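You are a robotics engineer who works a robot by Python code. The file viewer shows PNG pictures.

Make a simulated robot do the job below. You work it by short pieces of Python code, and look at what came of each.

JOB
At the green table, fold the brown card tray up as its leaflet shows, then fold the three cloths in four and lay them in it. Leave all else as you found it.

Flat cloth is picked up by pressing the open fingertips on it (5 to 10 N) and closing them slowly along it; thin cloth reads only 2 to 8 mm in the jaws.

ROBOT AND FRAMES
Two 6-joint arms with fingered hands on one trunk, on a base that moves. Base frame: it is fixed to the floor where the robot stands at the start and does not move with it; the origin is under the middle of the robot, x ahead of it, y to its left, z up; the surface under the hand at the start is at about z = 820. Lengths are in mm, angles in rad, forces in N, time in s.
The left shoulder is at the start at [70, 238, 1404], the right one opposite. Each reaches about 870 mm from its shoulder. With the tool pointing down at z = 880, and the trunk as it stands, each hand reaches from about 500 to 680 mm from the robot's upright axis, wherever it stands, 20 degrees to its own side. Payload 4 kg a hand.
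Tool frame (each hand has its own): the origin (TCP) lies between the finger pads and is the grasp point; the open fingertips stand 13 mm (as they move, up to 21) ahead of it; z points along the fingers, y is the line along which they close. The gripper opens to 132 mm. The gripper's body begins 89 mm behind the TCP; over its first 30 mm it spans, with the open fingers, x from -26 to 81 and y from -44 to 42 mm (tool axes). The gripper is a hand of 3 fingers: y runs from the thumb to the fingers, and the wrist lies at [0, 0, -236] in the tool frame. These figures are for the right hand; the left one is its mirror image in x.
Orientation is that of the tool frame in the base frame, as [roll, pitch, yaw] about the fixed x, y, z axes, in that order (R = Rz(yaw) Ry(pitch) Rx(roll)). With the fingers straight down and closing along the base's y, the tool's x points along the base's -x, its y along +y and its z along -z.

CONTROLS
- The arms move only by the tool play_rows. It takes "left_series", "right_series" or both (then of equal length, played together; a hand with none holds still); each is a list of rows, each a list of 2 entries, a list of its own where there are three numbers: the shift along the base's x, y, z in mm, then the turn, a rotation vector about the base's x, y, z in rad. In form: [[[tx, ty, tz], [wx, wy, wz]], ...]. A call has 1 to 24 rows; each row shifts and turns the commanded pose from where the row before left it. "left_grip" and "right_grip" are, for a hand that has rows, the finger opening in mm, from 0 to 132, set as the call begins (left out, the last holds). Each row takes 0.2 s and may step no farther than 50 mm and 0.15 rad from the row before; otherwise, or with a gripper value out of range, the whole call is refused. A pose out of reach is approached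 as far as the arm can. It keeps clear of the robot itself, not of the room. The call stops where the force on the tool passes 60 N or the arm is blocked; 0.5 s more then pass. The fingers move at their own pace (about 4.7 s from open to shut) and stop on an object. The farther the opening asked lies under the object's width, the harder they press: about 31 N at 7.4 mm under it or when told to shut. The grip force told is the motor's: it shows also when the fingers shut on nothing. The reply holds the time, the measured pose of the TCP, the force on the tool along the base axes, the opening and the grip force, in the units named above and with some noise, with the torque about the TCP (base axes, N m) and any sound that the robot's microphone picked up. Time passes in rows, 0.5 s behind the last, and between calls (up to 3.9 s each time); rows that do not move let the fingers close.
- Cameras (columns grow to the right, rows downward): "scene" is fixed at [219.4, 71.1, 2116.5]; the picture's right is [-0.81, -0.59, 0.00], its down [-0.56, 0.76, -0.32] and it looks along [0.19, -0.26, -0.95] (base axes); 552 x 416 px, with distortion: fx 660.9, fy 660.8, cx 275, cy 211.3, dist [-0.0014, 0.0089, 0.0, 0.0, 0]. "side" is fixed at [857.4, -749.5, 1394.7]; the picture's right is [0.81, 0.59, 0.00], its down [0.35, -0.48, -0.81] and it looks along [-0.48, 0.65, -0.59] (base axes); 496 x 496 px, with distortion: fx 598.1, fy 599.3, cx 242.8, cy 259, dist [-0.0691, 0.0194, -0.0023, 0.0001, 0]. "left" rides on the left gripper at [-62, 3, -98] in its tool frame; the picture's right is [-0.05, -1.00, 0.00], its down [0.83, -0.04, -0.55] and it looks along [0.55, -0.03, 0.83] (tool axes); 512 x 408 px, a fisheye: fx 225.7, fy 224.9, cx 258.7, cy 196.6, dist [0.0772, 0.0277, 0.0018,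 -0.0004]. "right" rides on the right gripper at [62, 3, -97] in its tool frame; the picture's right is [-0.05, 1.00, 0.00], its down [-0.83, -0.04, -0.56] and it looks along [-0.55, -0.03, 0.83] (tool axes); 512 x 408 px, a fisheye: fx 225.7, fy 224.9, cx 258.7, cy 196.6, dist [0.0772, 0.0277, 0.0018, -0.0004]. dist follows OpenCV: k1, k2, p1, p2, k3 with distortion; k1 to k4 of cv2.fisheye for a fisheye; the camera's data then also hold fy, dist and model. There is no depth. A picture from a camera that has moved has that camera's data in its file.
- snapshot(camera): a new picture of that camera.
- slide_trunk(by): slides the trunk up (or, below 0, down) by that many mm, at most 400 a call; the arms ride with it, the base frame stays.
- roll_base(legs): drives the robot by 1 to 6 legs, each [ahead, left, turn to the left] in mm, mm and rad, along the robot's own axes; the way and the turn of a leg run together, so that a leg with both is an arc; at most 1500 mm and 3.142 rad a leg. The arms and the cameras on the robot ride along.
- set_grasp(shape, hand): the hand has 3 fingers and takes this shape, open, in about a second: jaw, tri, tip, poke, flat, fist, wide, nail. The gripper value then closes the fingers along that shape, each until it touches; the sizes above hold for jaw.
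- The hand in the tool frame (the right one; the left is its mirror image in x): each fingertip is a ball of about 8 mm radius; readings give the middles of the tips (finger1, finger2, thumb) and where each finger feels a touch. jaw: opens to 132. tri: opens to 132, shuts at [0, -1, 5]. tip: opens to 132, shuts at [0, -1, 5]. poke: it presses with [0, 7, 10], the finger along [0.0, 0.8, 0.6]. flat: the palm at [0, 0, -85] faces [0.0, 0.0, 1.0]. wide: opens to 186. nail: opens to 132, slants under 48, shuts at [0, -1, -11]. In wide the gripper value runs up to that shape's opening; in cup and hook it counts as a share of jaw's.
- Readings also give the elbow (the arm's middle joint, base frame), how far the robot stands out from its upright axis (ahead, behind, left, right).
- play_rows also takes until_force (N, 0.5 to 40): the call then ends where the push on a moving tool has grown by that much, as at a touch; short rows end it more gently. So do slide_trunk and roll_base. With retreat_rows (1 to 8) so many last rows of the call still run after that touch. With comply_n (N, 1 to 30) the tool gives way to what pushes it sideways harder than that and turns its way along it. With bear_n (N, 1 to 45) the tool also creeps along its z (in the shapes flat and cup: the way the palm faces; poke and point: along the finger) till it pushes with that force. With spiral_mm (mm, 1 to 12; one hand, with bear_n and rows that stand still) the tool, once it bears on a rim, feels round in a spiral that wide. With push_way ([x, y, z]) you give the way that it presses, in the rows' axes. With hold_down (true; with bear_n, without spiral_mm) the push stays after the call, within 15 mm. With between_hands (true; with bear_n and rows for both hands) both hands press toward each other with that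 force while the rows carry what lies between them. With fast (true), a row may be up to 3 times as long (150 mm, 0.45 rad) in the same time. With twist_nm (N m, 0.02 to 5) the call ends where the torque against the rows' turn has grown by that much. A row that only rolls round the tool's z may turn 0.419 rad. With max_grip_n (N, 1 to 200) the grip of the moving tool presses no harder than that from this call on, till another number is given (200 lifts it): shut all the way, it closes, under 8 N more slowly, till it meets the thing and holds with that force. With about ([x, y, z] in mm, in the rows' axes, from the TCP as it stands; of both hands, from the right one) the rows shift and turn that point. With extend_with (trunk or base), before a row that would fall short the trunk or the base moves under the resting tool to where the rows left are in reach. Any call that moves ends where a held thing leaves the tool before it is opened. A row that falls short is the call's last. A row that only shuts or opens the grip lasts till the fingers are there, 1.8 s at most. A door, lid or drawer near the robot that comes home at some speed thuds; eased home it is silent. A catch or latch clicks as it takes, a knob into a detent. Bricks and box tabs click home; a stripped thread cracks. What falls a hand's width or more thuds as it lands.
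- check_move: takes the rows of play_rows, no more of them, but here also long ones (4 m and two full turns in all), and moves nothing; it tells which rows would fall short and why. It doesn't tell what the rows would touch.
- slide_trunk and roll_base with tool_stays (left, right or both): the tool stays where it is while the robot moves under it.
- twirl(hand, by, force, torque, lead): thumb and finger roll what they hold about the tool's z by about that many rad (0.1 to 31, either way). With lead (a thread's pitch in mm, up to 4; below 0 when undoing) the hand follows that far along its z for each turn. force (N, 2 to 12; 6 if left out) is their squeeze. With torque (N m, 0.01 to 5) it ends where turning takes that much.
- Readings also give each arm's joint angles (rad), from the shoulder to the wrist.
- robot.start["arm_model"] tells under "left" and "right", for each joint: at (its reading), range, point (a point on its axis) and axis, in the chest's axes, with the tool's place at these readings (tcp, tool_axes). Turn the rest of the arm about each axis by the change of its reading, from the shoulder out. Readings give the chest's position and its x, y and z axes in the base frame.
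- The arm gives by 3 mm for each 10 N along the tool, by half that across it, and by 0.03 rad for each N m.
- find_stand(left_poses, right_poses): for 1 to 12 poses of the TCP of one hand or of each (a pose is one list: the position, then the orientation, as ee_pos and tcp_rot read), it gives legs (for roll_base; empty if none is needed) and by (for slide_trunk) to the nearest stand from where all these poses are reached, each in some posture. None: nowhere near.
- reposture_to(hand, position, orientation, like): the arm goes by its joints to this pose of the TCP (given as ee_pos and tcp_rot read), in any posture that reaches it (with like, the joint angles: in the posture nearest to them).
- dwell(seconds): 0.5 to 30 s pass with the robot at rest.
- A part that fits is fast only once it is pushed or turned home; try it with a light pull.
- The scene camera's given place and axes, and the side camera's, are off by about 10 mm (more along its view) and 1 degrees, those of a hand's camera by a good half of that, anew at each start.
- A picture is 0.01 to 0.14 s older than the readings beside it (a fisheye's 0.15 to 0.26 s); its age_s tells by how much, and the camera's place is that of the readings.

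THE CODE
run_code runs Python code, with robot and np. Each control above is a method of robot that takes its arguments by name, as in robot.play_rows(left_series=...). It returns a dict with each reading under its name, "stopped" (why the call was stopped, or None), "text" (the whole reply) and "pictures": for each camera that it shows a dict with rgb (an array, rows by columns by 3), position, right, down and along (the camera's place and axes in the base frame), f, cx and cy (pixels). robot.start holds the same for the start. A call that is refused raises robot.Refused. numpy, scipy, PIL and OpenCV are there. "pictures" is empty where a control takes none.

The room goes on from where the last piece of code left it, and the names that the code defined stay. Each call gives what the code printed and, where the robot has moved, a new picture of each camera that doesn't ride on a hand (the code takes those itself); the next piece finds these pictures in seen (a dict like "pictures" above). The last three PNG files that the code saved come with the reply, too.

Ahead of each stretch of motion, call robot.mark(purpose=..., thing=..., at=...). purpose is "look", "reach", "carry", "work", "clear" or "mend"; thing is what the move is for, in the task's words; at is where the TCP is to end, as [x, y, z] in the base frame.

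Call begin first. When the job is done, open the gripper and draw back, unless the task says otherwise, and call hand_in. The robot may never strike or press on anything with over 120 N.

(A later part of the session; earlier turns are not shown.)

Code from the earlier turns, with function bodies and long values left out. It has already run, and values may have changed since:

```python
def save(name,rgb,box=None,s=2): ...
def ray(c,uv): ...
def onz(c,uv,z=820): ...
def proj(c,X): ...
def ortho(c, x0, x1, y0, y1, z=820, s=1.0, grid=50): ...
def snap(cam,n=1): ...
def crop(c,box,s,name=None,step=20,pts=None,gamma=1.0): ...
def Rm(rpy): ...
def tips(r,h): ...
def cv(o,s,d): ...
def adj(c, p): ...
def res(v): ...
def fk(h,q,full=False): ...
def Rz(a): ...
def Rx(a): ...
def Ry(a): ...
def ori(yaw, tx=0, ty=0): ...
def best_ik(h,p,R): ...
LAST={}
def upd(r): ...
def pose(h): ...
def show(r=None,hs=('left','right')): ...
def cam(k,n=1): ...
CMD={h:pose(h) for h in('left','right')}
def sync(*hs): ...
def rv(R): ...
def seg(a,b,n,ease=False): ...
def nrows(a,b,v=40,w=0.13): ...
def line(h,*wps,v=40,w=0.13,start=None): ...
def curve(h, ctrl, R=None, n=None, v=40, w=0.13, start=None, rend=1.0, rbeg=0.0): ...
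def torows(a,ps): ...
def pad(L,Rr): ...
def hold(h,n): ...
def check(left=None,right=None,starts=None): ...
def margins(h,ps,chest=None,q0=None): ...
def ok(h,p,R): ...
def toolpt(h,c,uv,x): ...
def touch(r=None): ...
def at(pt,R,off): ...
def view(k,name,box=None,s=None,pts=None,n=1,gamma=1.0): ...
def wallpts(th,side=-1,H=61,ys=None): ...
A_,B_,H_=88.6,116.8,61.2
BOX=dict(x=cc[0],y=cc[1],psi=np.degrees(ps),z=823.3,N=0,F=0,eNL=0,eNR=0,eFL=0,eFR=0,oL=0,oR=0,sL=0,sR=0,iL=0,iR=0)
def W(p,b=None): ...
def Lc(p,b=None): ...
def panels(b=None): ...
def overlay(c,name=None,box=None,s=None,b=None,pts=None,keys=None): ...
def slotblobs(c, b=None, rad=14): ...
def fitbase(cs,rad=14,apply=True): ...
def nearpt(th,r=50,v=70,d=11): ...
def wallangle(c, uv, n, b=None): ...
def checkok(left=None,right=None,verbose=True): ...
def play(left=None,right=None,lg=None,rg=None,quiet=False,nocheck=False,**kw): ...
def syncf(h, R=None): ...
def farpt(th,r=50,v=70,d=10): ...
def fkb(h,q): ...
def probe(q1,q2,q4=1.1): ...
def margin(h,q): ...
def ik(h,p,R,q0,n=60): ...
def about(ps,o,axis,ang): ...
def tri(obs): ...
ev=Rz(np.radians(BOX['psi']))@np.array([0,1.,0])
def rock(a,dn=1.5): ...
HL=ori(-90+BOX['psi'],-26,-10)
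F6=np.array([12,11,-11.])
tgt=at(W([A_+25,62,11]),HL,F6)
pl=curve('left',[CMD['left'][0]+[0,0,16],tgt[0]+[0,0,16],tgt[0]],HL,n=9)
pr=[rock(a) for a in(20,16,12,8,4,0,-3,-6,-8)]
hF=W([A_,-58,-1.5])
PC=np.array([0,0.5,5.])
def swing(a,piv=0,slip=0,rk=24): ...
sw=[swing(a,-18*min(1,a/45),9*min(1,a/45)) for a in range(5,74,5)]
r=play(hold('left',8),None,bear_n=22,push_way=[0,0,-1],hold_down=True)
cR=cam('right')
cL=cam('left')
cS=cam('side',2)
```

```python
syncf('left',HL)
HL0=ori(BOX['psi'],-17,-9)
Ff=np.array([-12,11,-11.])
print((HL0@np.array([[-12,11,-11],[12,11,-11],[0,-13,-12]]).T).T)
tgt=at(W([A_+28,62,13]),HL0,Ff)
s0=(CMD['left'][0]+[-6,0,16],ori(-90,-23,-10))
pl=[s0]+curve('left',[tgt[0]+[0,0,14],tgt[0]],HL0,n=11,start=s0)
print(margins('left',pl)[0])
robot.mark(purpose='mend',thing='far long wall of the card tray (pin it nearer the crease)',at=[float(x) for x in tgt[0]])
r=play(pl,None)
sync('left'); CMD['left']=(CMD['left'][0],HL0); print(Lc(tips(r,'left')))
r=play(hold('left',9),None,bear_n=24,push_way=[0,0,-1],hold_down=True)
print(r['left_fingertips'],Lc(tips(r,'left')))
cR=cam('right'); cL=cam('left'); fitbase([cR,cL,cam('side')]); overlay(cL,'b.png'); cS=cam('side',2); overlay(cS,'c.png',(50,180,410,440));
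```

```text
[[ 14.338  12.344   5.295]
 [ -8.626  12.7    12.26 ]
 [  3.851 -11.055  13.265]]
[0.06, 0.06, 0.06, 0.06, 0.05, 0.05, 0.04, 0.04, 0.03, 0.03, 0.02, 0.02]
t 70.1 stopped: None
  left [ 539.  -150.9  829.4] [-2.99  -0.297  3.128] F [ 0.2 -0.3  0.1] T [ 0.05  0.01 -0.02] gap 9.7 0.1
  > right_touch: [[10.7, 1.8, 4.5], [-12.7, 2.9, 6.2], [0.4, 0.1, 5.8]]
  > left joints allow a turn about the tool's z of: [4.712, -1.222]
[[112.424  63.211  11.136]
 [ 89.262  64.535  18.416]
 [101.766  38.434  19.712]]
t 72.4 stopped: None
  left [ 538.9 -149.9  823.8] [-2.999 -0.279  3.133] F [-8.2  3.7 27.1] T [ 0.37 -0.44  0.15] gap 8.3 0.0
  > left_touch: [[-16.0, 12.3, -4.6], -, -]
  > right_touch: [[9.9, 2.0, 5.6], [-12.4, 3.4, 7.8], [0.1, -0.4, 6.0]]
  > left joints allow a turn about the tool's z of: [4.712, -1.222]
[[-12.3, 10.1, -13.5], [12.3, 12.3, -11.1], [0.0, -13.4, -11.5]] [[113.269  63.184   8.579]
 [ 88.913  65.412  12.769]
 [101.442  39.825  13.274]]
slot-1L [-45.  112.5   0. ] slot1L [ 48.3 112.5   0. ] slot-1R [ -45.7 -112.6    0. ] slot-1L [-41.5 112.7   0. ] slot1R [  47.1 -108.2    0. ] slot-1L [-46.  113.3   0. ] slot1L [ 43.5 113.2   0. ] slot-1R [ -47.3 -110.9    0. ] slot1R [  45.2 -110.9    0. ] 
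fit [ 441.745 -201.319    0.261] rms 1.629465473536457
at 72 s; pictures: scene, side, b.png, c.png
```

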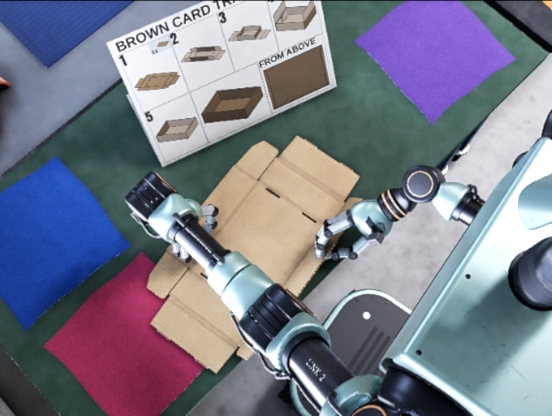

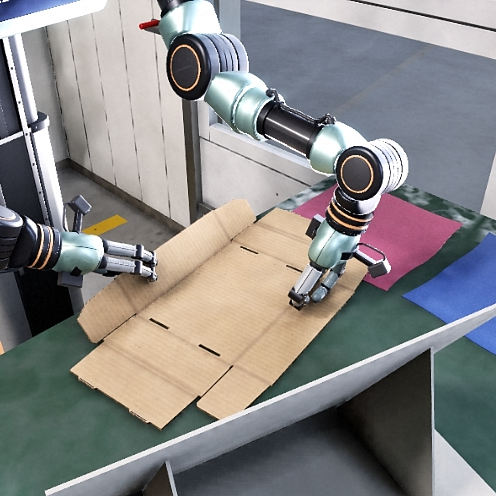

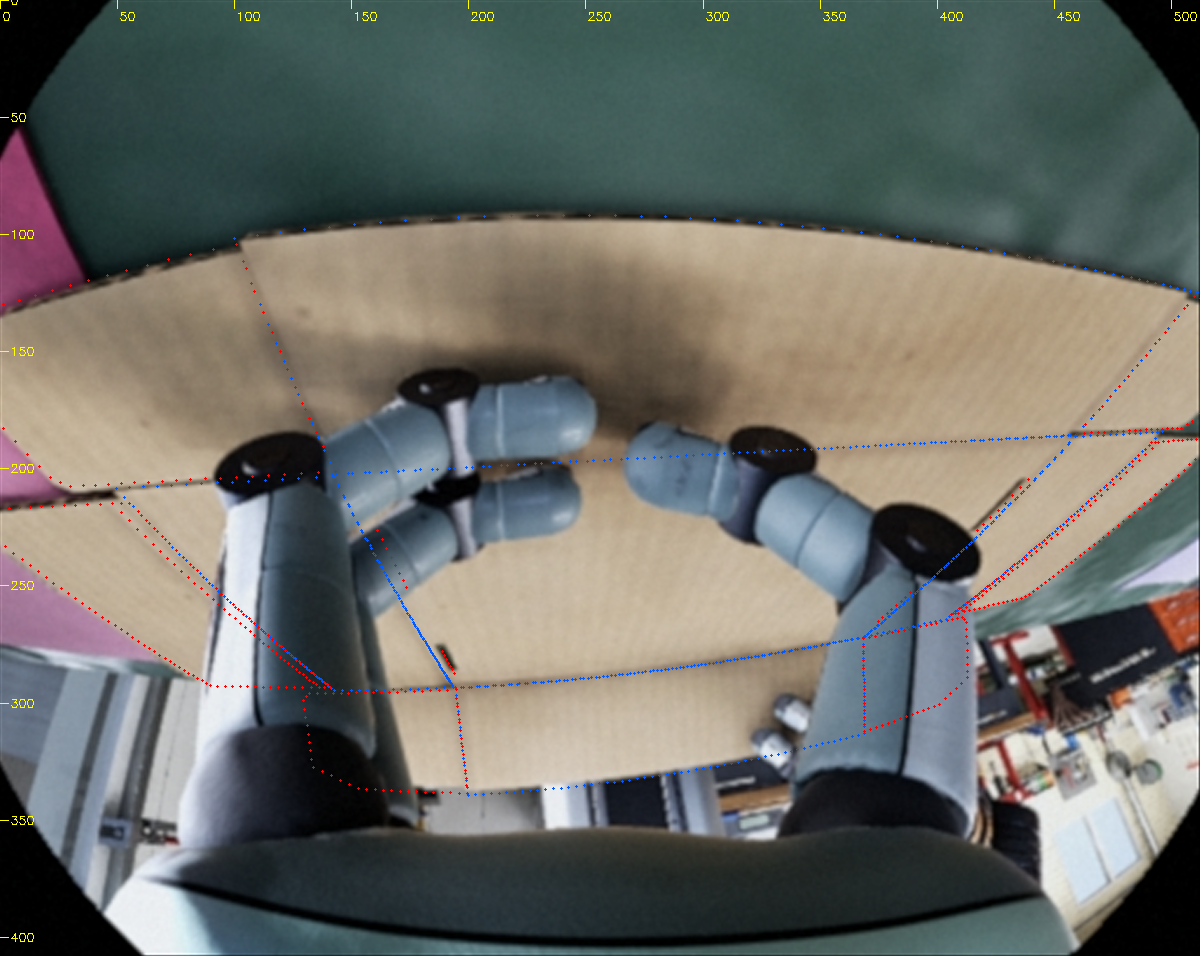

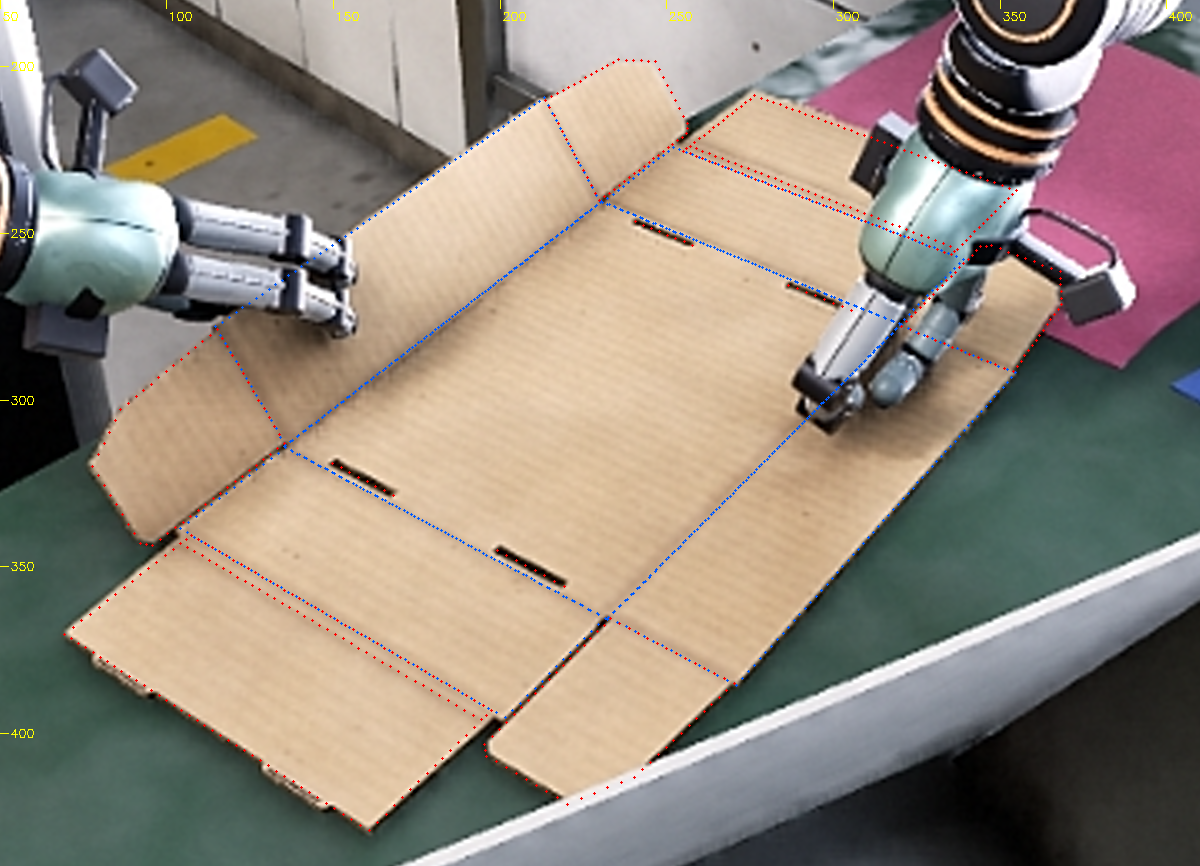

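```python
syncf('left',HL0); p=CMD['left'][0]
HL0=ori(BOX['psi'],-19,-8)
r=play([(p+[-1,0,11],HL0),(p+[3,0,14],HL0)],None,quiet=True)
sync('left'); CMD['left']=(CMD['left'][0],HL0); print(Lc(tips(r,'left')))
tgt=at(W([A_+30,62,10]),HL0,Ff)
r=play([tgt]*9,None,bear_n=24,push_way=[0,0,-1],hold_down=True)
print(Lc(tips(r,'left')))
fitbase([cam('right'),cam('side'),cam('scene')])
hF=W([A_,-58,-1.5]); ev=Rz(np.radians(BOX['psi']))@np.array([0,1.,0])
sw=[swing(a,-18*min(1,a/45),9*min(1,a/45)) for a in range(5,74,5)]
robot.mark(purpose='work',thing='card tray: swing the floor up to break the far long crease',at=[float(x) for x in sw[-1][0]])
r=play(None,sw[:8],max_grip_n=9); show(r,['left'])
view('right','a.png'); view('left','b.png');
```

```text
[[113.377  61.963   7.815]
 [ 91.897  61.374  19.631]
 [104.188  35.667  19.445]]
t 75.5 stopped: None
  left [ 546.4 -148.4  825.2] [-3.014 -0.311  3.131] F [-7.8  2.6 27.8] T [ 0.41 -0.42  0.14] gap 8.3 0.0
  > left_touch: [[-16.1, 14.1, -4.0], -, -]
  > right_touch: [[10.8, 2.2, 6.0], [-11.8, 2.8, 7.0], [-0.2, -0.1, 5.1]]
  > left joints allow a turn about the tool's z of: [4.712, -1.222]
[[119.535  64.459   8.312]
 [ 96.283  66.185  14.655]
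 [108.728  40.553  14.383]]
slot-1L [-44.9 112.    0. ] slot1L [ 48.1 112.1   0. ] slot-1R [ -44.9 -113.3    0. ] slot-1L [-46.9 112.9   0. ] slot1L [ 46.  112.9   0. ] slot-1R [ -46.7 -111.3    0. ] slot1R [  46.6 -111.4    0. ] slot-1R [ -45.4 -111.4    0. ] slot1R [  47.3 -111.3    0. ] 
fit [ 442.346 -200.842    0.316] rms 0.7858056972509837
t 77.6 stopped: None
  right [ 397.  -263.6  981.9] [ 3.046 -0.998  1.426] F [ 0.9  0.1 -4.2] T [-0.08 -0.09 -0.06] gap 0.0 9.4
  > left_touch: [[-16.7, 15.0, -3.0], -, -]
  > right_touch: [[11.0, 2.2, 4.0], [-11.7, 3.0, 5.7], [0.7, -1.1, 5.2]]
  > right joints allow a turn about the tool's z of: [2.618, -3.316]
t 77.6 stopped: None
  left [ 547.1 -150.1  826.6] [-3.014 -0.314  3.129] F [-5.3 -0.6 23.6] T [ 0.42 -0.33  0.06] gap 8.4 0.0
  > left_touch: [[-16.7, 15.0, -3.0], -, -]
  > right_touch: [[11.0, 2.2, 4.0], [-11.7, 3.0, 5.7], [0.7, -1.1, 5.2]]
  > right joints allow a turn about the tool's z of: [2.618, -3.316]
at 78 s; pictures: scene, side, a.png, b.png
```

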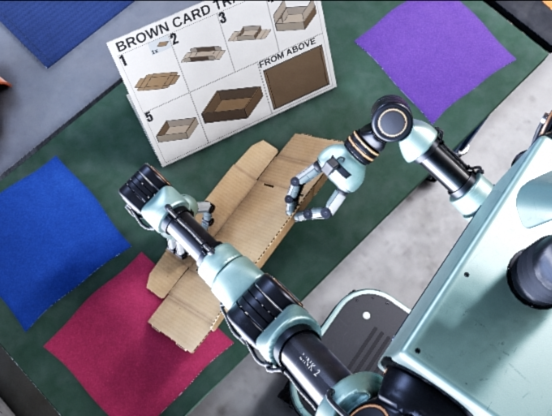

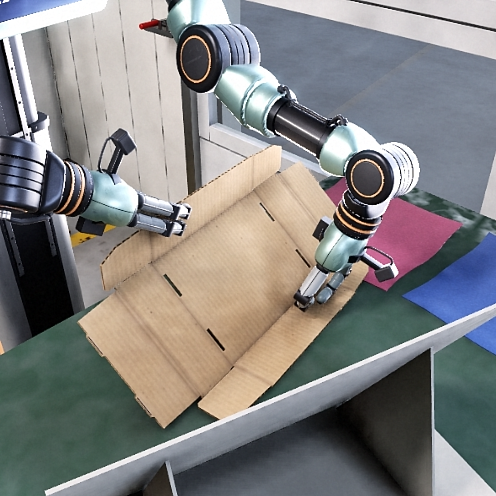

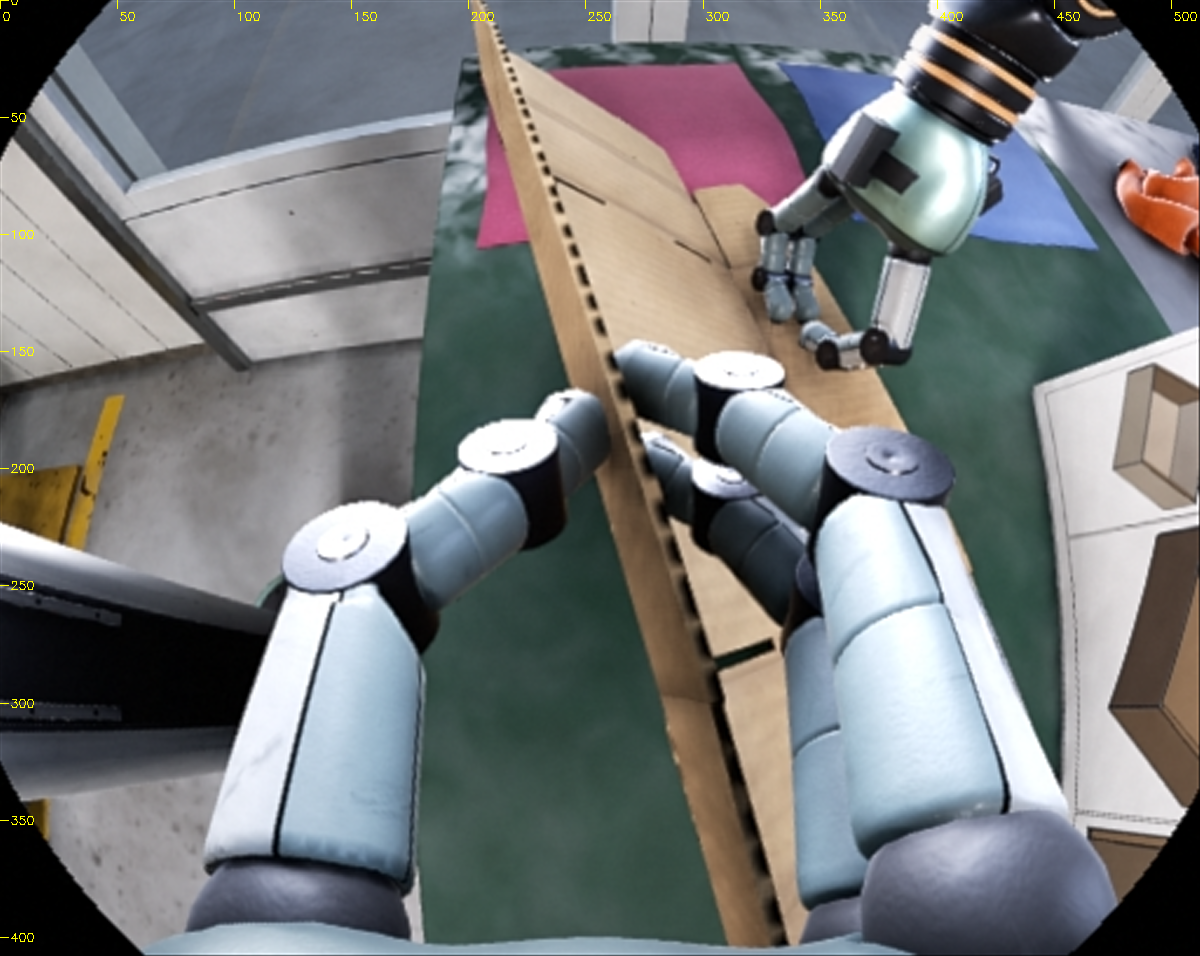

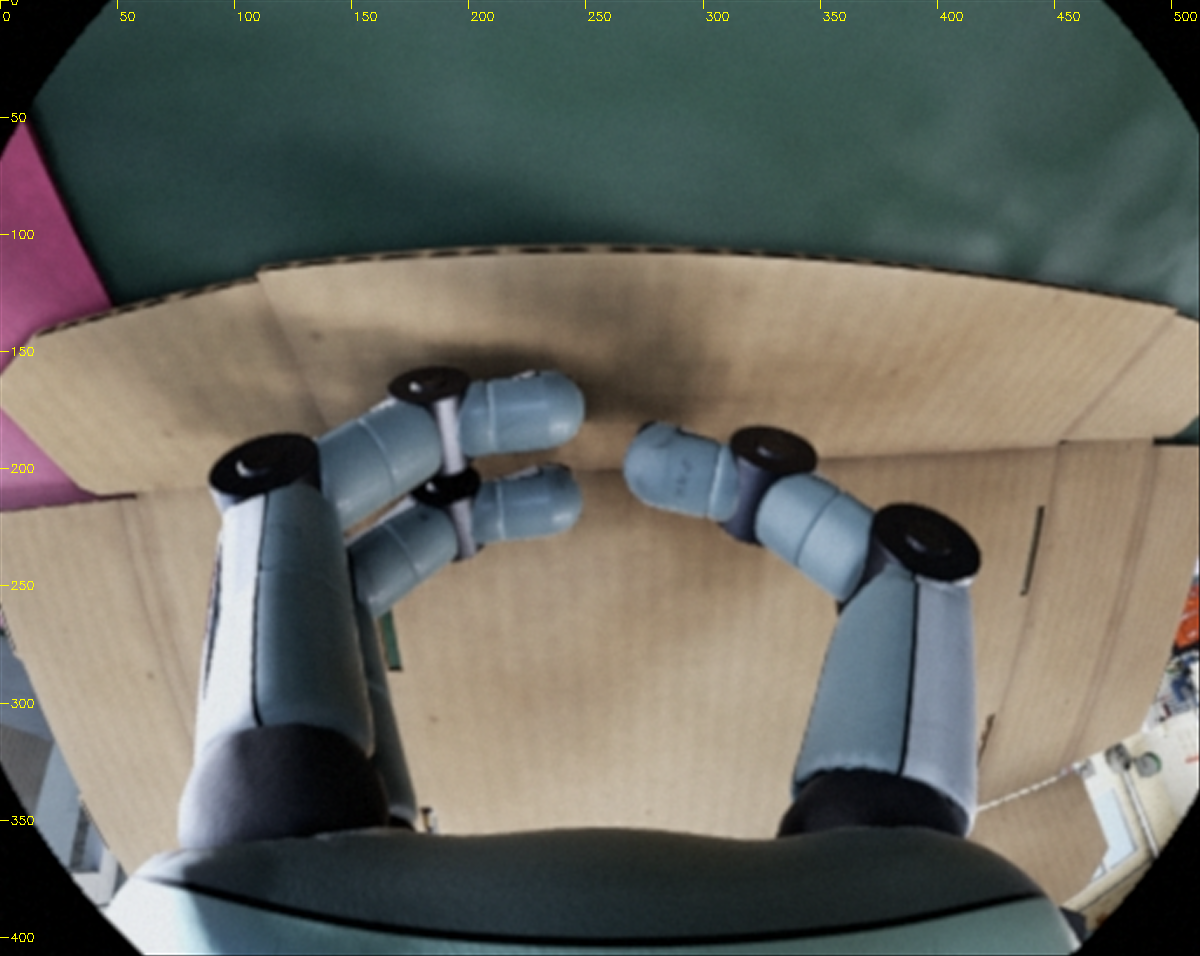

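```python
A=np.array(LAST['chest axes']).T
_,_,jp,_=fk('left',np.array(LAST['left_joint angles']),True); jp=jp@A.T+np.array(LAST['chest position']); print(jp.round())
def segdist(p,a,b):
    t=np.clip((p-a)@(b-a)/((b-a)@(b-a)),0,1); return np.linalg.norm(p-a-t*(b-a))
pn=panels(); top=np.array([pn['N'][1]+(pn['eNL'][4]-pn['N'][1])*s for s in np.linspace(0,1,30)])
for a in(40,50,60,70,76):
    X=np.array([about((p,np.eye(3)),hF,ev,a)[0] for p in top]); print(a,X[-1].round(),round(min(segdist(p,jp[4],jp[5]) for p in X)),round(min(segdist(p,jp[5],pose('left')[0]) for p in X)))
```

```text
[[  93.  -55. 1345.]
 [  93.   15. 1345.]
 [ 153.   -8. 1273.]
 [ 315.  -60. 1124.]
 [ 408.  -83. 1081.]
 [ 617. -120. 1051.]
 [ 600. -127.  999.]]
40 [401. -26. 992.] 87 189
50 [ 433.  -26. 1012.] 63 164
60 [ 467.  -26. 1026.] 45 135
70 [ 503.  -26. 1034.] 32 102
76 [ 526.  -26. 1035.] 27 81
at 78 s; pictures: none, as the robot has not moved
```

```python
def clear(a,phi):
    pn=panels(dict(BOX,N=phi)); top=np.array([pn['N'][1]+(pn['eNL'][4]-pn['N'][1])*s for s in np.linspace(0,1,40)])
    X=np.array([about((p,np.eye(3)),hF,ev,a)[0] for p in top])
    return round(min(segdist(p,jp[4],jp[5]) for p in X)),round(min(segdist(p,jp[5],pose('left')[0]) for p in X)),int(X[0,0])
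for a,phi,piv,slip in((55,70,-22,11),(60,75,-25,12),(65,80,-27,14),(65,85,-28,15),(70,88,-28,17)):
    ss=np.linspace(0,1,7)[1:]
    path=[swing(40+(a-40)*s,-16+(piv+16)*s,8+(slip-8)*s,24-(phi-56)*s) for s in ss]
    print(a,phi,[clear(40+(a-40)*s,56+(phi-56)*s) for s in ss[1::2]],margins('right',path)[0],(path[-1][0]-236*path[-1][1][:,2]).round())
```

```text
55 70 [(75, 172, 423), (65, 155, 445), (58, 136, 466)] [0.13, 0.13, 0.13, 0.13, 0.13, 0.13] [ 442. -454. 1144.]
60 75 [(72, 167, 430), (60, 142, 459), (53, 117, 487)] [0.13, 0.13, 0.13, 0.13, 0.13, 0.13] [ 473. -451. 1151.]
65 80 [(68, 161, 438), (56, 130, 473), (51, 98, 508)] [0.13, 0.13, 0.13, 0.13, 0.14, 0.12] [ 506. -451. 1152.]
65 85 [(69, 159, 439), (58, 127, 476), (55, 94, 511)] [0.13, 0.13, 0.14, 0.14, 0.14, 0.1] [ 515. -451. 1148.]
70 88 [(66, 153, 446), (55, 115, 489), (53, 76, 529)] [0.13, 0.14, 0.15, 0.15, 0.13, 0.09] [ 545. -454. 1142.]
at 78 s; pictures: none, as the robot has not moved
```

```python
a,phi,piv,slip=63,85,-27,13
path=[swing(40+(a-40)*s,-16+(piv+16)*s,8+(slip-8)*s,24-(phi-56)*s) for s in np.linspace(0,1,8)[1:]]
r=play(None,path+[path[-1]]*2); show(r,['left'])
view('side','a.png',(50,100,420,440)); view('left','b.png');
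```

```text
t 79.5 stopped: None
  right [ 486.7 -263.2 1008. ] [-2.32  -0.496  0.552] F [-1.9  0.3  0.3] T [-0.01 -0.01  0.31] gap 0.0 9.1
  > left_touch: [[-15.7, 14.9, -3.7], -, -]
  > right_touch: [[10.6, 1.4, 3.4], [-11.9, 3.3, 4.3], [1.2, -2.2, 7.0]]
  > right joints allow a turn about the tool's z of: [1.745, -4.189]
t 79.5 stopped: None
  left [ 547.4 -150.1  826.5] [-3.014 -0.312  3.128] F [-4.1 -0.3 21.9] T [ 0.39 -0.33  0.04] gap 8.7 0.0
  > left_touch: [[-15.7, 14.9, -3.7], -, -]
  > right_touch: [[10.6, 1.4, 3.4], [-11.9, 3.3, 4.3], [1.2, -2.2, 7.0]]
  > right joints allow a turn about the tool's z of: [1.745, -4.189]
at 80 s; pictures: scene, side, a.png, b.png
```

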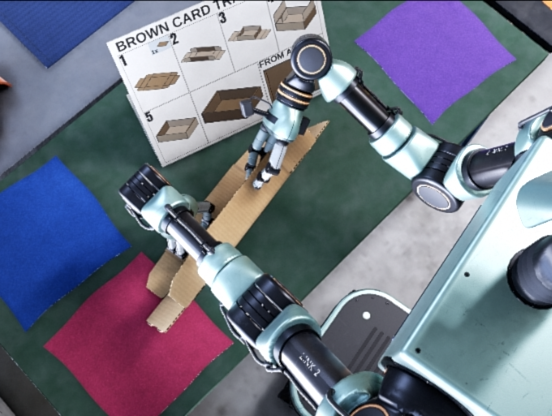

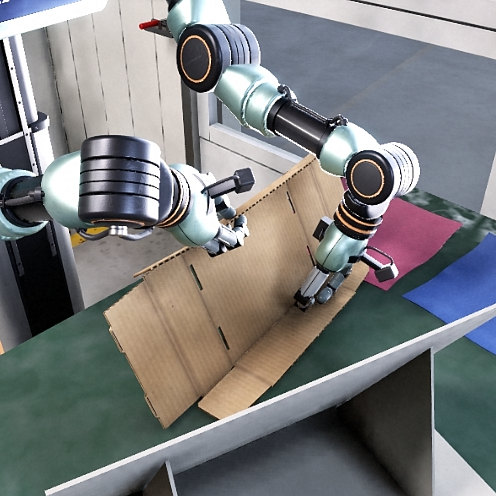

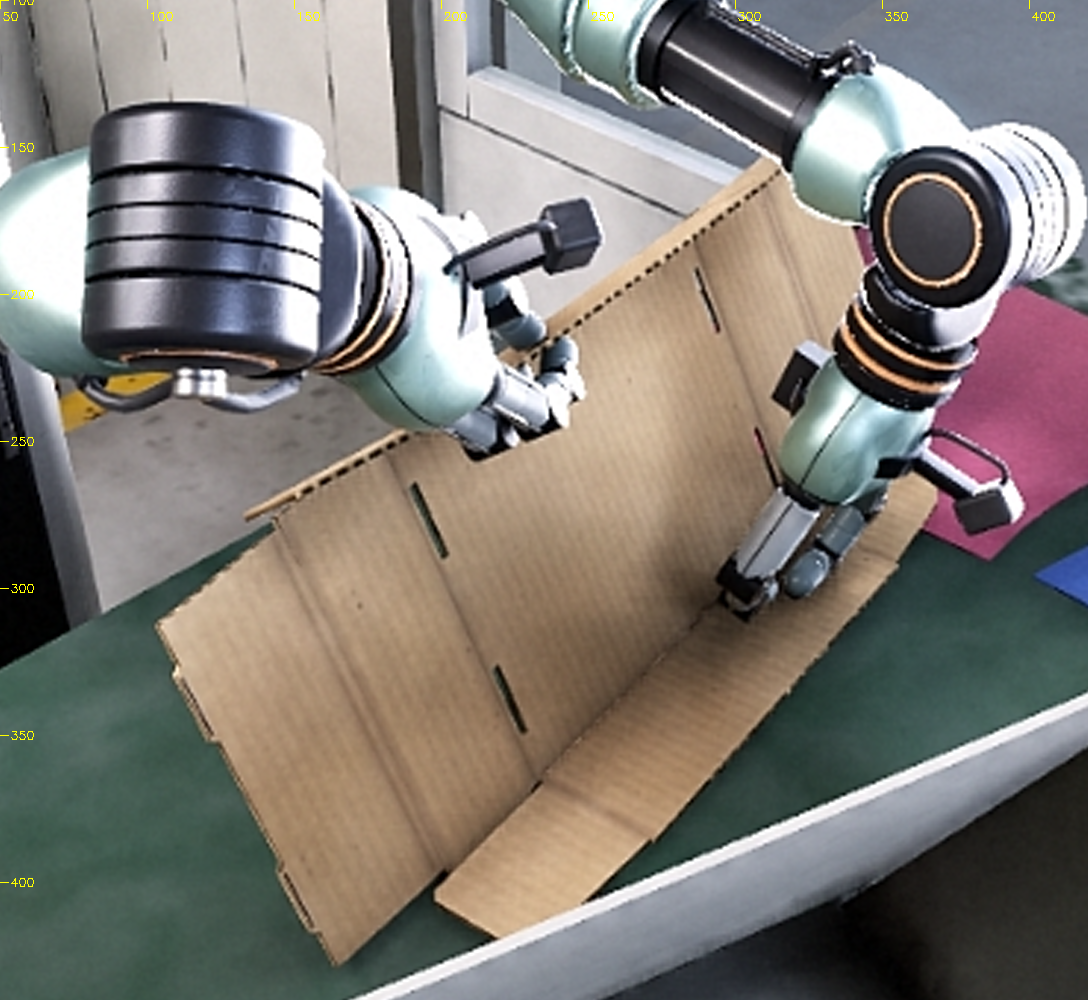

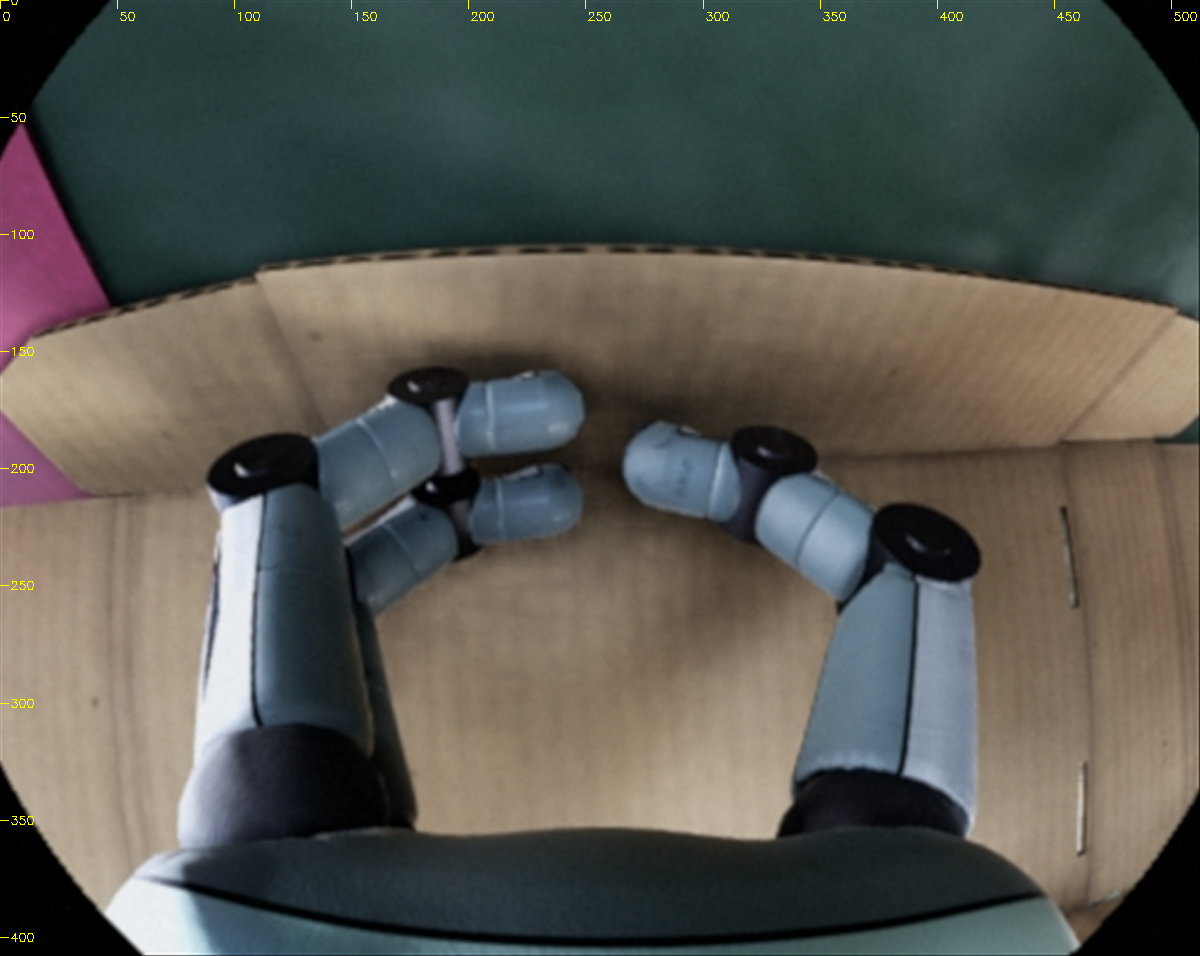

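```python
back=[swing(63+(25-63)*s,-27+(-10+27)*s,13+(5-13)*s,24-(85-56)+6*s) for s in np.linspace(0,1,10)[1:]]
r=play(None,back); show(r,['left'])
syncf('left',HL0); p=CMD['left'][0]
FO=ori(-90+BOX['psi'],-18,0)
tl=at(W([A_+H_+16,88,48]),FO,np.array([0,31.5,-11.]))
s0=(p+[0,0,14],HL0)
pl=[s0]+curve('left',[s0[0]+[10,10,45],tl[0]+[0,0,15],tl[0]],FO,n=12,start=s0)
down=[back[-1]]*2+[swing(25*(1-s),-10*(1-s),5-3*s,1-1*s) for s in np.linspace(0,1,8)[1:]]
print(margins('left',pl)[0],margins('right',down)[0])
robot.mark(purpose='work',thing='card tray: lay the floor down, left hand to the far wall',at=[float(x) for x in tl[0]])
r=play(pl,down,lg=48)
cR=cam('right'); cL=cam('left'); cS=cam('side',2); fitbase([cR,cL,cS,cam('scene')]); BOX['N']=80; BOX['F']=20; overlay(cR,'a.png'); overlay(cL,'b.png');  overlay(cS,'c.png',(50,180,410,440));
```

```text
t 81.8 stopped: None
  right [ 378.9 -263.5  943. ] [-2.911 -0.92   1.241] F [ 0.1  1.4 -0.4] T [-0.03 -0.09 -0.07] gap 0.0 8.8
  > left_touch: [[-16.1, 14.8, -3.6], -, -]
  > right_touch: [[10.4, 1.9, 4.7], [-12.7, 3.3, 5.7], [0.2, -0.7, 4.9]]
  > right joints allow a turn about the tool's z of: [2.443, -3.316]
t 81.8 stopped: None
  left [ 547.3 -149.8  826.2] [-3.012 -0.314  3.128] F [-5.8 -0.6 22.6] T [ 0.41 -0.33  0.06] gap 8.5 0.0
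  > left_touch: [[-16.1, 14.8, -3.6], -, -]
  > right_touch: [[10.4, 1.9, 4.7], [-12.7, 3.3, 5.7], [0.2, -0.7, 4.9]]
  > right joints allow a turn about the tool's z of: [2.443, -3.316]
[0.04, 0.04, 0.05, 0.05, 0.05, 0.05, 0.05, 0.06, 0.06, 0.07, 0.07, 0.08, 0.08] [0.12, 0.12, 0.12, 0.12, 0.12, 0.11, 0.11, 0.11, 0.11]
t 84.8 stopped: None
  left [ 572.2 -110.6  866.4] [-2.826  0.     1.571] F [ 0.2 -0.4  0.2] T [ 0.06  0.02 -0.03] gap 48.6 0.2
  right [ 345.8 -263.4  867.2] [ 2.855 -0.883  1.801] F [-0.4  0.5  0.1] T [-0.02 -0.06 -0.06] gap 0.0 8.8
  > right_touch: [[10.9, 1.5, 5.4], [-11.5, 2.0, 6.1], [-0.9, -1.9, 4.9]]
  > left joints allow a turn about the tool's z of: [3.142, -2.793]
  > right joints allow a turn about the tool's z of: [3.142, -2.793]
slot-1L [-44.6 110.9   0. ] slot1L [ 47.4 111.8   0. ] slot-1L [-38.9 112.1   0. ] slot1L [ 51.  110.7   0. ] slot-1L [-46.3 112.6   0. ] slot1L [ 46.2 113.    0. ] slot-1R [ -44.4 -111.9    0. ] slot1R [  47.7 -111.3    0. ] slot1R [  47.7 -111.1    0. ] 
fit [ 443.922 -200.759    0.38 ] rms 1.7915070928178713
at 85 s; pictures: scene, side, a.png, b.png, c.png
```

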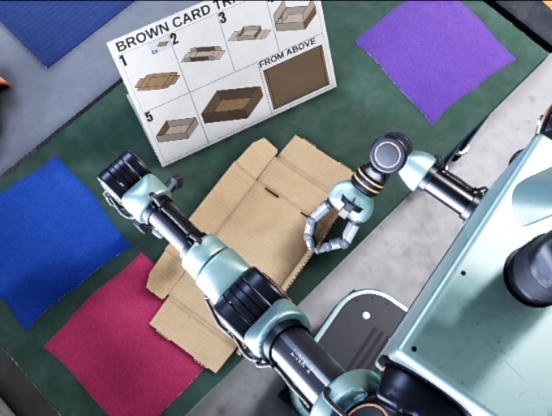

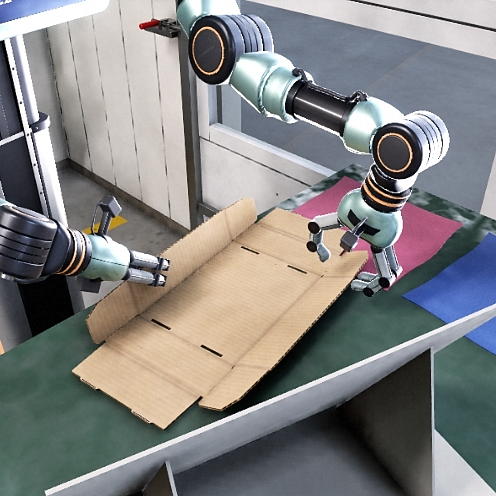

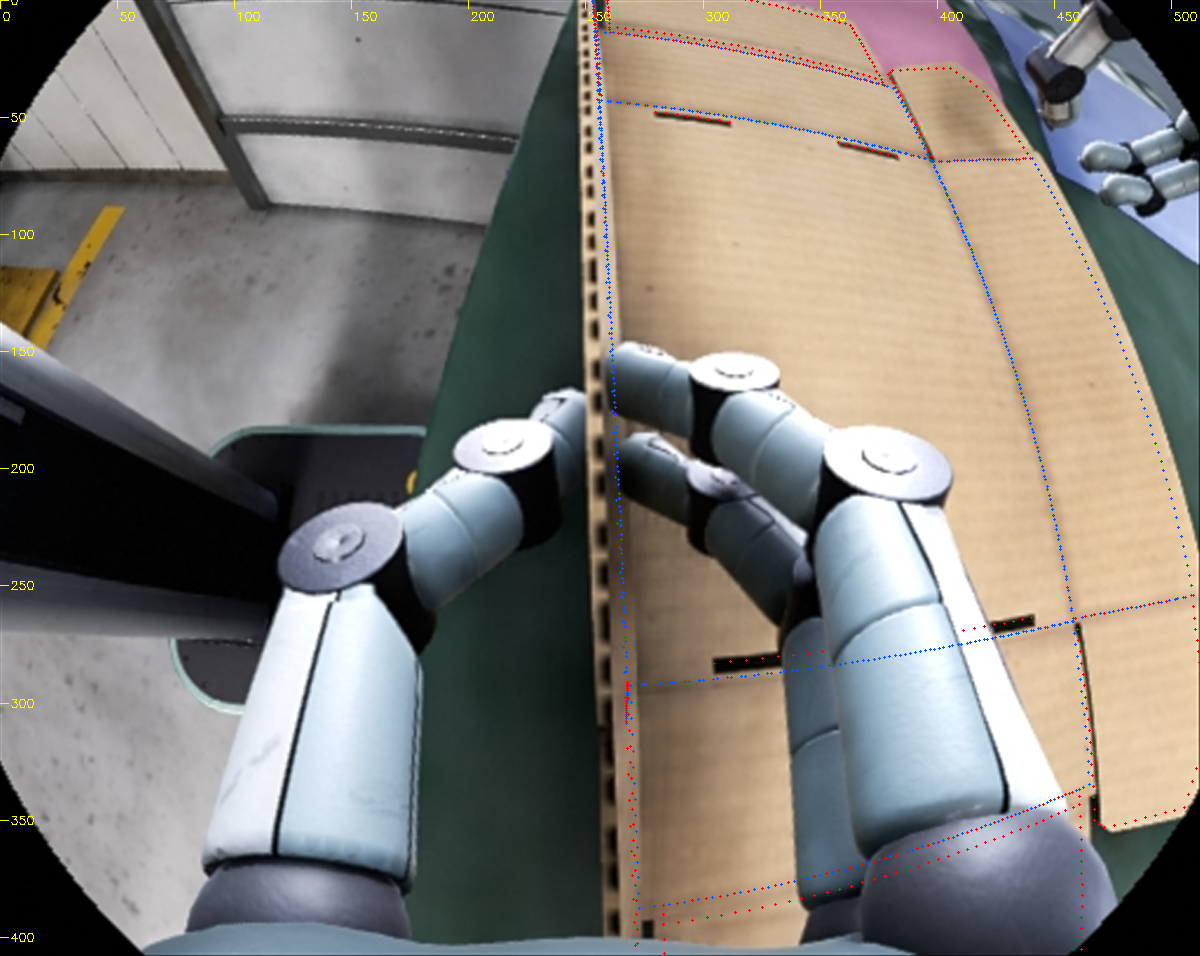

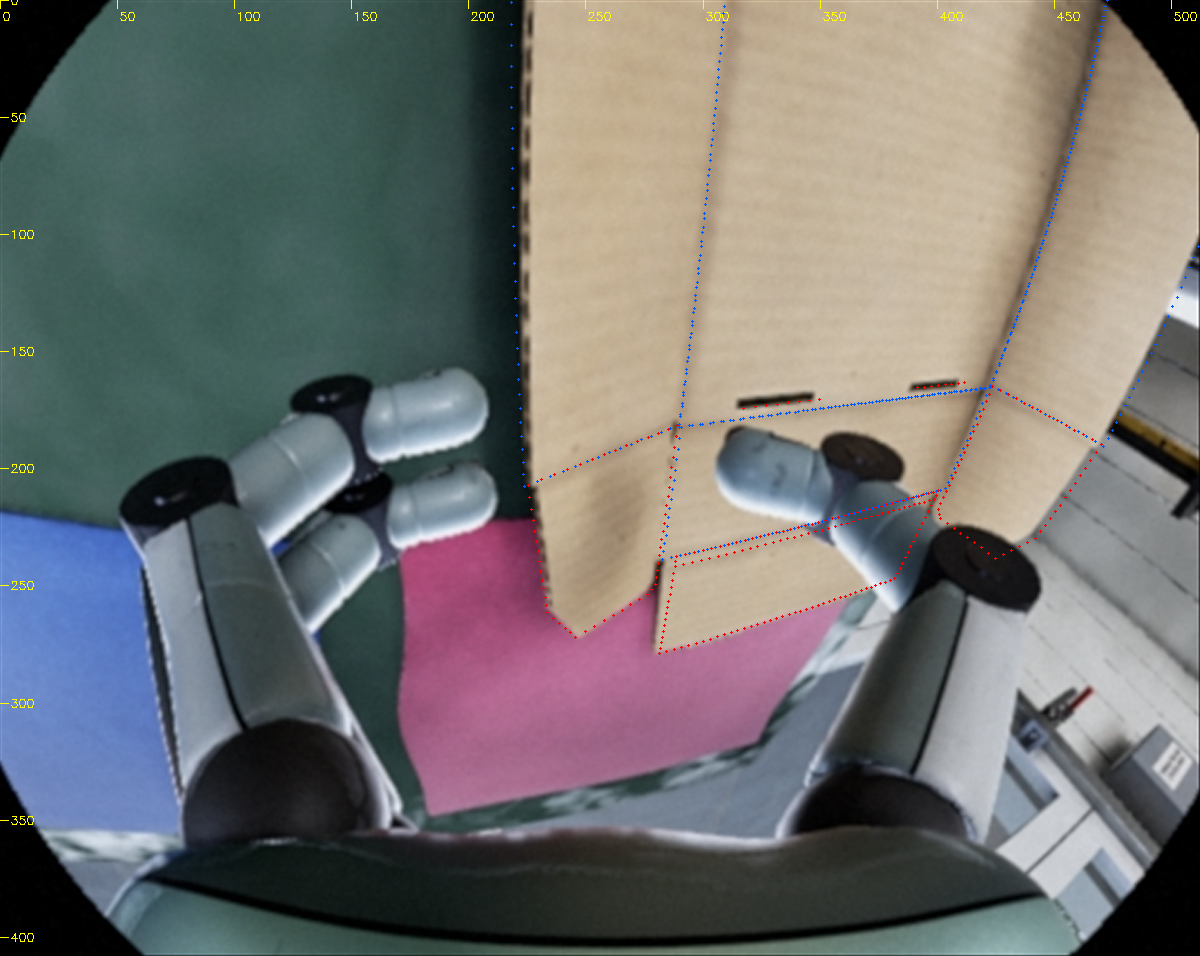

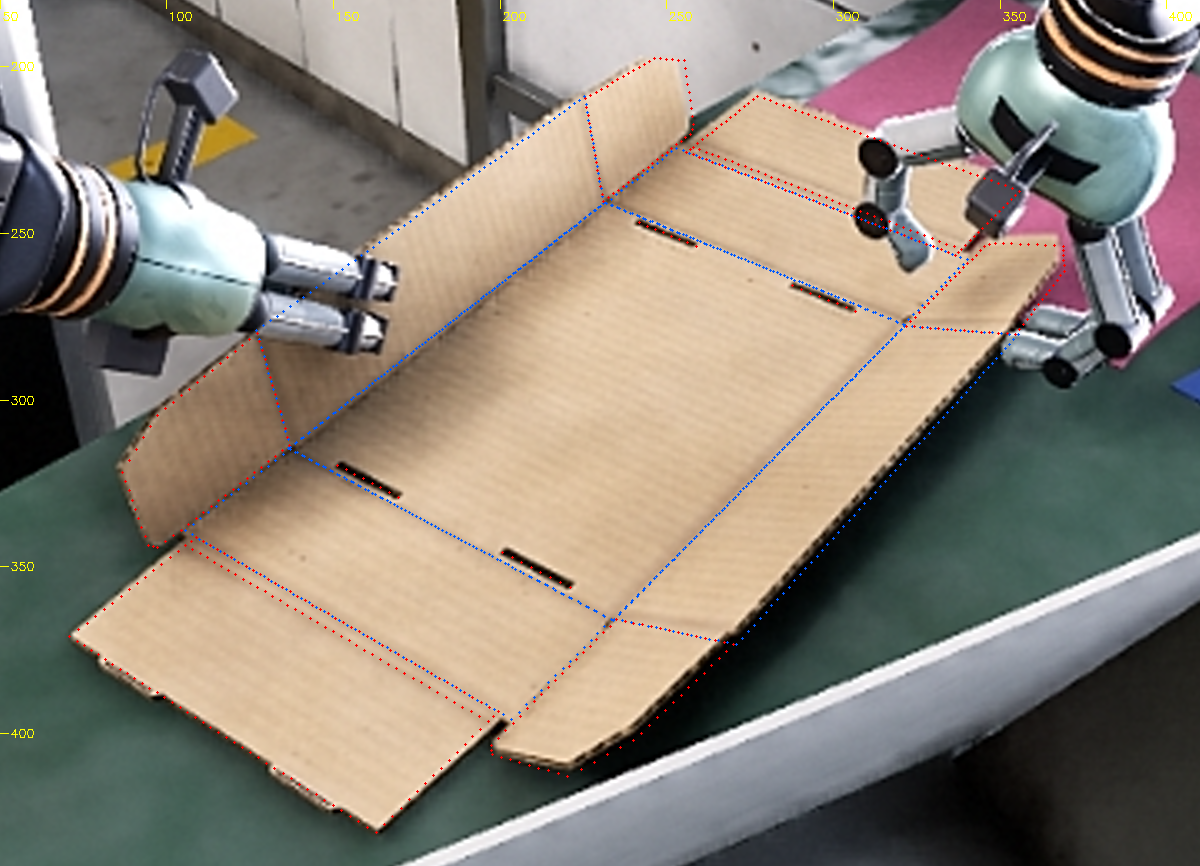

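```python
BOX['F']=22
FP=np.array([[-12,32,-11.],[12,32,-11.]])
def wallpose(su,th,R,pts,r=46,v=70,d=10.3):
    t=np.radians(th); Rb=Rz(np.radians(BOX['psi']))
    dr=Rb@np.array([su*np.cos(t),0,np.sin(t)]); no=Rb@np.array([su*np.sin(t),0,-np.cos(t)])
    off=pts@R.T; m=off.mean(0); extra=-((off-m)@no).min()
    return (W([su*A_,v,-1.5])+dr*r+no*(d+extra)-m,R)
HR=ori(-90,0,55)
robot.mark(purpose='reach',thing='card tray: hold the floor, fingers under the far long wall',at=[float(x) for x in W([-20,-30,20])])
r=play(None,hold('right',2),rg=22,quiet=True)
hp=W([-20,-30,24])
pr=curve('right',[CMD['right'][0]+[-6,-15,50],CMD['right'][0]+[40,0,70],hp+[0,-10,70],hp],HR,n=9)
lo=at(W([A_+H_+8,86,7.5]),FO,FP.mean(0)); un=at(W([A_+H_-12,86,7.0]),FO,FP.mean(0))
pl=curve('left',[lo[0]+[4,0,2],lo[0]+[2,0,-2],un[0]],FO,n=9)
print(np.array([Lc(p+R@FP.mean(0)) for p,R in pl]).round(1))
print(np.array([Lc(p+R@np.array([0,-20,4])) for p,R in pr]).round(1))
def fo(t): return ori(-90+BOX['psi'],-18+5*min(1,t/90),-29*min(1,max(0,t-25)/90))
arc=[wallpose(1,t,fo(t),FP,r=49-6*min(1,t/110),v=86-16*min(1,t/90)) for t in (30,42,54,66,78,90,102,114,126,137,147)]
print(margins('left',pl+arc)[0],margins('right',pr)[0])
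```

```text
[[164.3  87.4  41.3]
 [163.7  87.2  34.9]
 [162.9  86.9  28.4]
 [161.8  86.6  22. ]
 [160.   86.3  15.7]
 [156.6  86.1  10.2]
 [150.8  86.    7.3]
 [144.3  86.    6.7]
 [137.8  86.    7. ]]
[[-118.3  -63.    56.4]
 [-111.3  -64.1   73.8]
 [ -97.5  -61.2   86. ]
 [ -80.5  -54.8   89.5]
 [ -64.6  -47.2   84.3]
 [ -52.6  -40.1   72.5]
 [ -45.   -34.2   57. ]
 [ -41.1  -29.8   39.7]
 [ -40.   -26.6   21.7]]
[0.07, 0.08, 0.08, 0.08, 0.08, 0.08, 0.06, 0.05, 0.03, 0.01, 0.01, 0.01, 0.02, 0.02, 0.03, 0.05, 0.08, 0.07, 0.07, 0.07] [0.13, 0.13, 0.13, 0.1, 0.08, 0.06, 0.06, 0.05, 0.05]
at 86 s; pictures: scene, side
```

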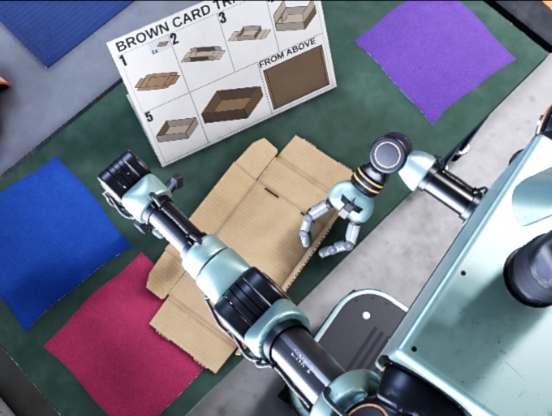

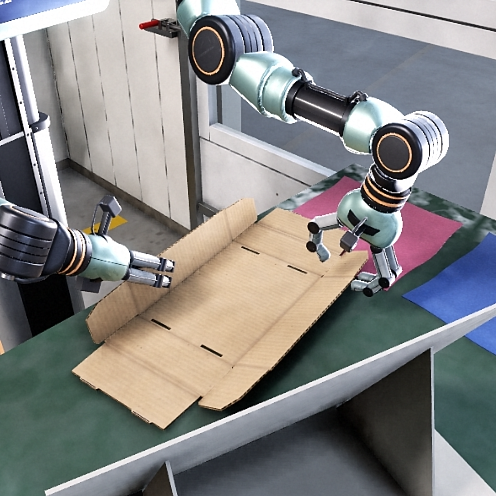

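```python
hp=W([-25,-30,23])
pr=curve('right',[CMD['right'][0]+[-6,-15,50],CMD['right'][0]+[40,0,70],hp+[0,-10,70],hp],HR,n=9)
r=play(pl,pr,rg=14,quiet=True); sync('right'); CMD['right']=(CMD['right'][0],HR)
r=play(None,hold('right',7),bear_n=24,push_way=[0,0,-1],hold_down=True)
print(Lc(tips(r,'right')),Lc(tips(r,'left')))
fitbase([cam('right'),cam('side'),cam('scene')])
arc=[wallpose(1,t,fo(t),FP,r=49-6*min(1,t/110),v=86-16*min(1,t/90)) for t in (30,42,54,66,78,90,102,114,126)]
robot.mark(purpose='work',thing='far long wall of the card tray (fold up and crease it well over)',at=[float(x) for x in arc[-1][0]])
r=play(arc); show(r,['right'])
cR=cam('right'); cL=cam('left'); cS=cam('side',2); fitbase([cR,cS,cam('scene')]); BOX['N']=77; BOX['F']=126; overlay(cR,'a.png'); overlay(cL,'b.png');
```

```text
t 90.3 stopped: None
  right [ 422.9 -229.5  843.2] [ 3.112 -0.974  1.597] F [-1.6  0.7 24.7] T [-0.02 -0.27 -0.06] gap 13.9 0.2
  > left_touch: [[-12.1, 35.2, -3.4], [12.2, 34.6, -3.3], -]
  > right_touch: [-, [-16.0, 10.3, 13.1], -]
  > right joints allow a turn about the tool's z of: [2.967, -2.793]
[[ -6.478 -17.573  27.233]
 [ -8.737 -32.119   8.431]
 [-37.251 -24.882  17.161]] [[134.173  75.445   5.58 ]
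 [135.177  98.941   4.454]
 [ 73.37   88.314  25.715]]
slot-1L [-46.4 110.4   0. ] slot1L [ 45.3 111.    0. ] slot-1R [ -47.5 -112.8    0. ] slot-1L [-47.8 112.5   0. ] slot1L [ 31.1 123.4   0. ] slot-1R [ -53.2 -104.8    0. ] slot1R [  45.4 -111.4    0. ] slot-1L [-55.   86.3   0. ] slot1R [  49.9 -110.9    0. ] 
fit [ 442.284 -200.509    0.823] rms 7.858940615492621
t 92.6 stopped: None
  left [ 482.3 -131.   860.4] [-2.92   0.489  1.632] F [7.6 1.4 1.2] T [ 0.07 -0.1  -0.09] gap 47.7 0.0
  > left_touch: [-, [15.4, 33.1, -0.6], -]
  > right_touch: [-, [-15.6, 13.0, 13.9], -]
  > left joints allow a turn about the tool's z of: [3.142, -2.793]
t 92.6 stopped: None
  right [ 420.5 -230.3  843.8] [ 3.122 -0.97   1.59 ] F [-6.2 -1.3 24.1] T [-0.05 -0.22 -0.05] gap 13.7 0.1
  > left_touch: [-, [15.4, 33.1, -0.6], -]
  > right_touch: [-, [-15.6, 13.0, 13.9], -]
  > left joints allow a turn about the tool's z of: [3.142, -2.793]
slot-1L [-43.8 110.1   0. ] slot1L [ 47.6 110.2   0. ] slot-1R [ -46.3 -112.8    0. ] slot-1L [-44.1 112.5   0. ] slot-1L [-44.5 113.4   0. ] slot1R [  47.2 -111.1    0. ] 
fit [ 443.466 -200.946    0.48 ] rms 1.0354522266660173
at 93 s; pictures: scene, side, a.png, b.png
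```

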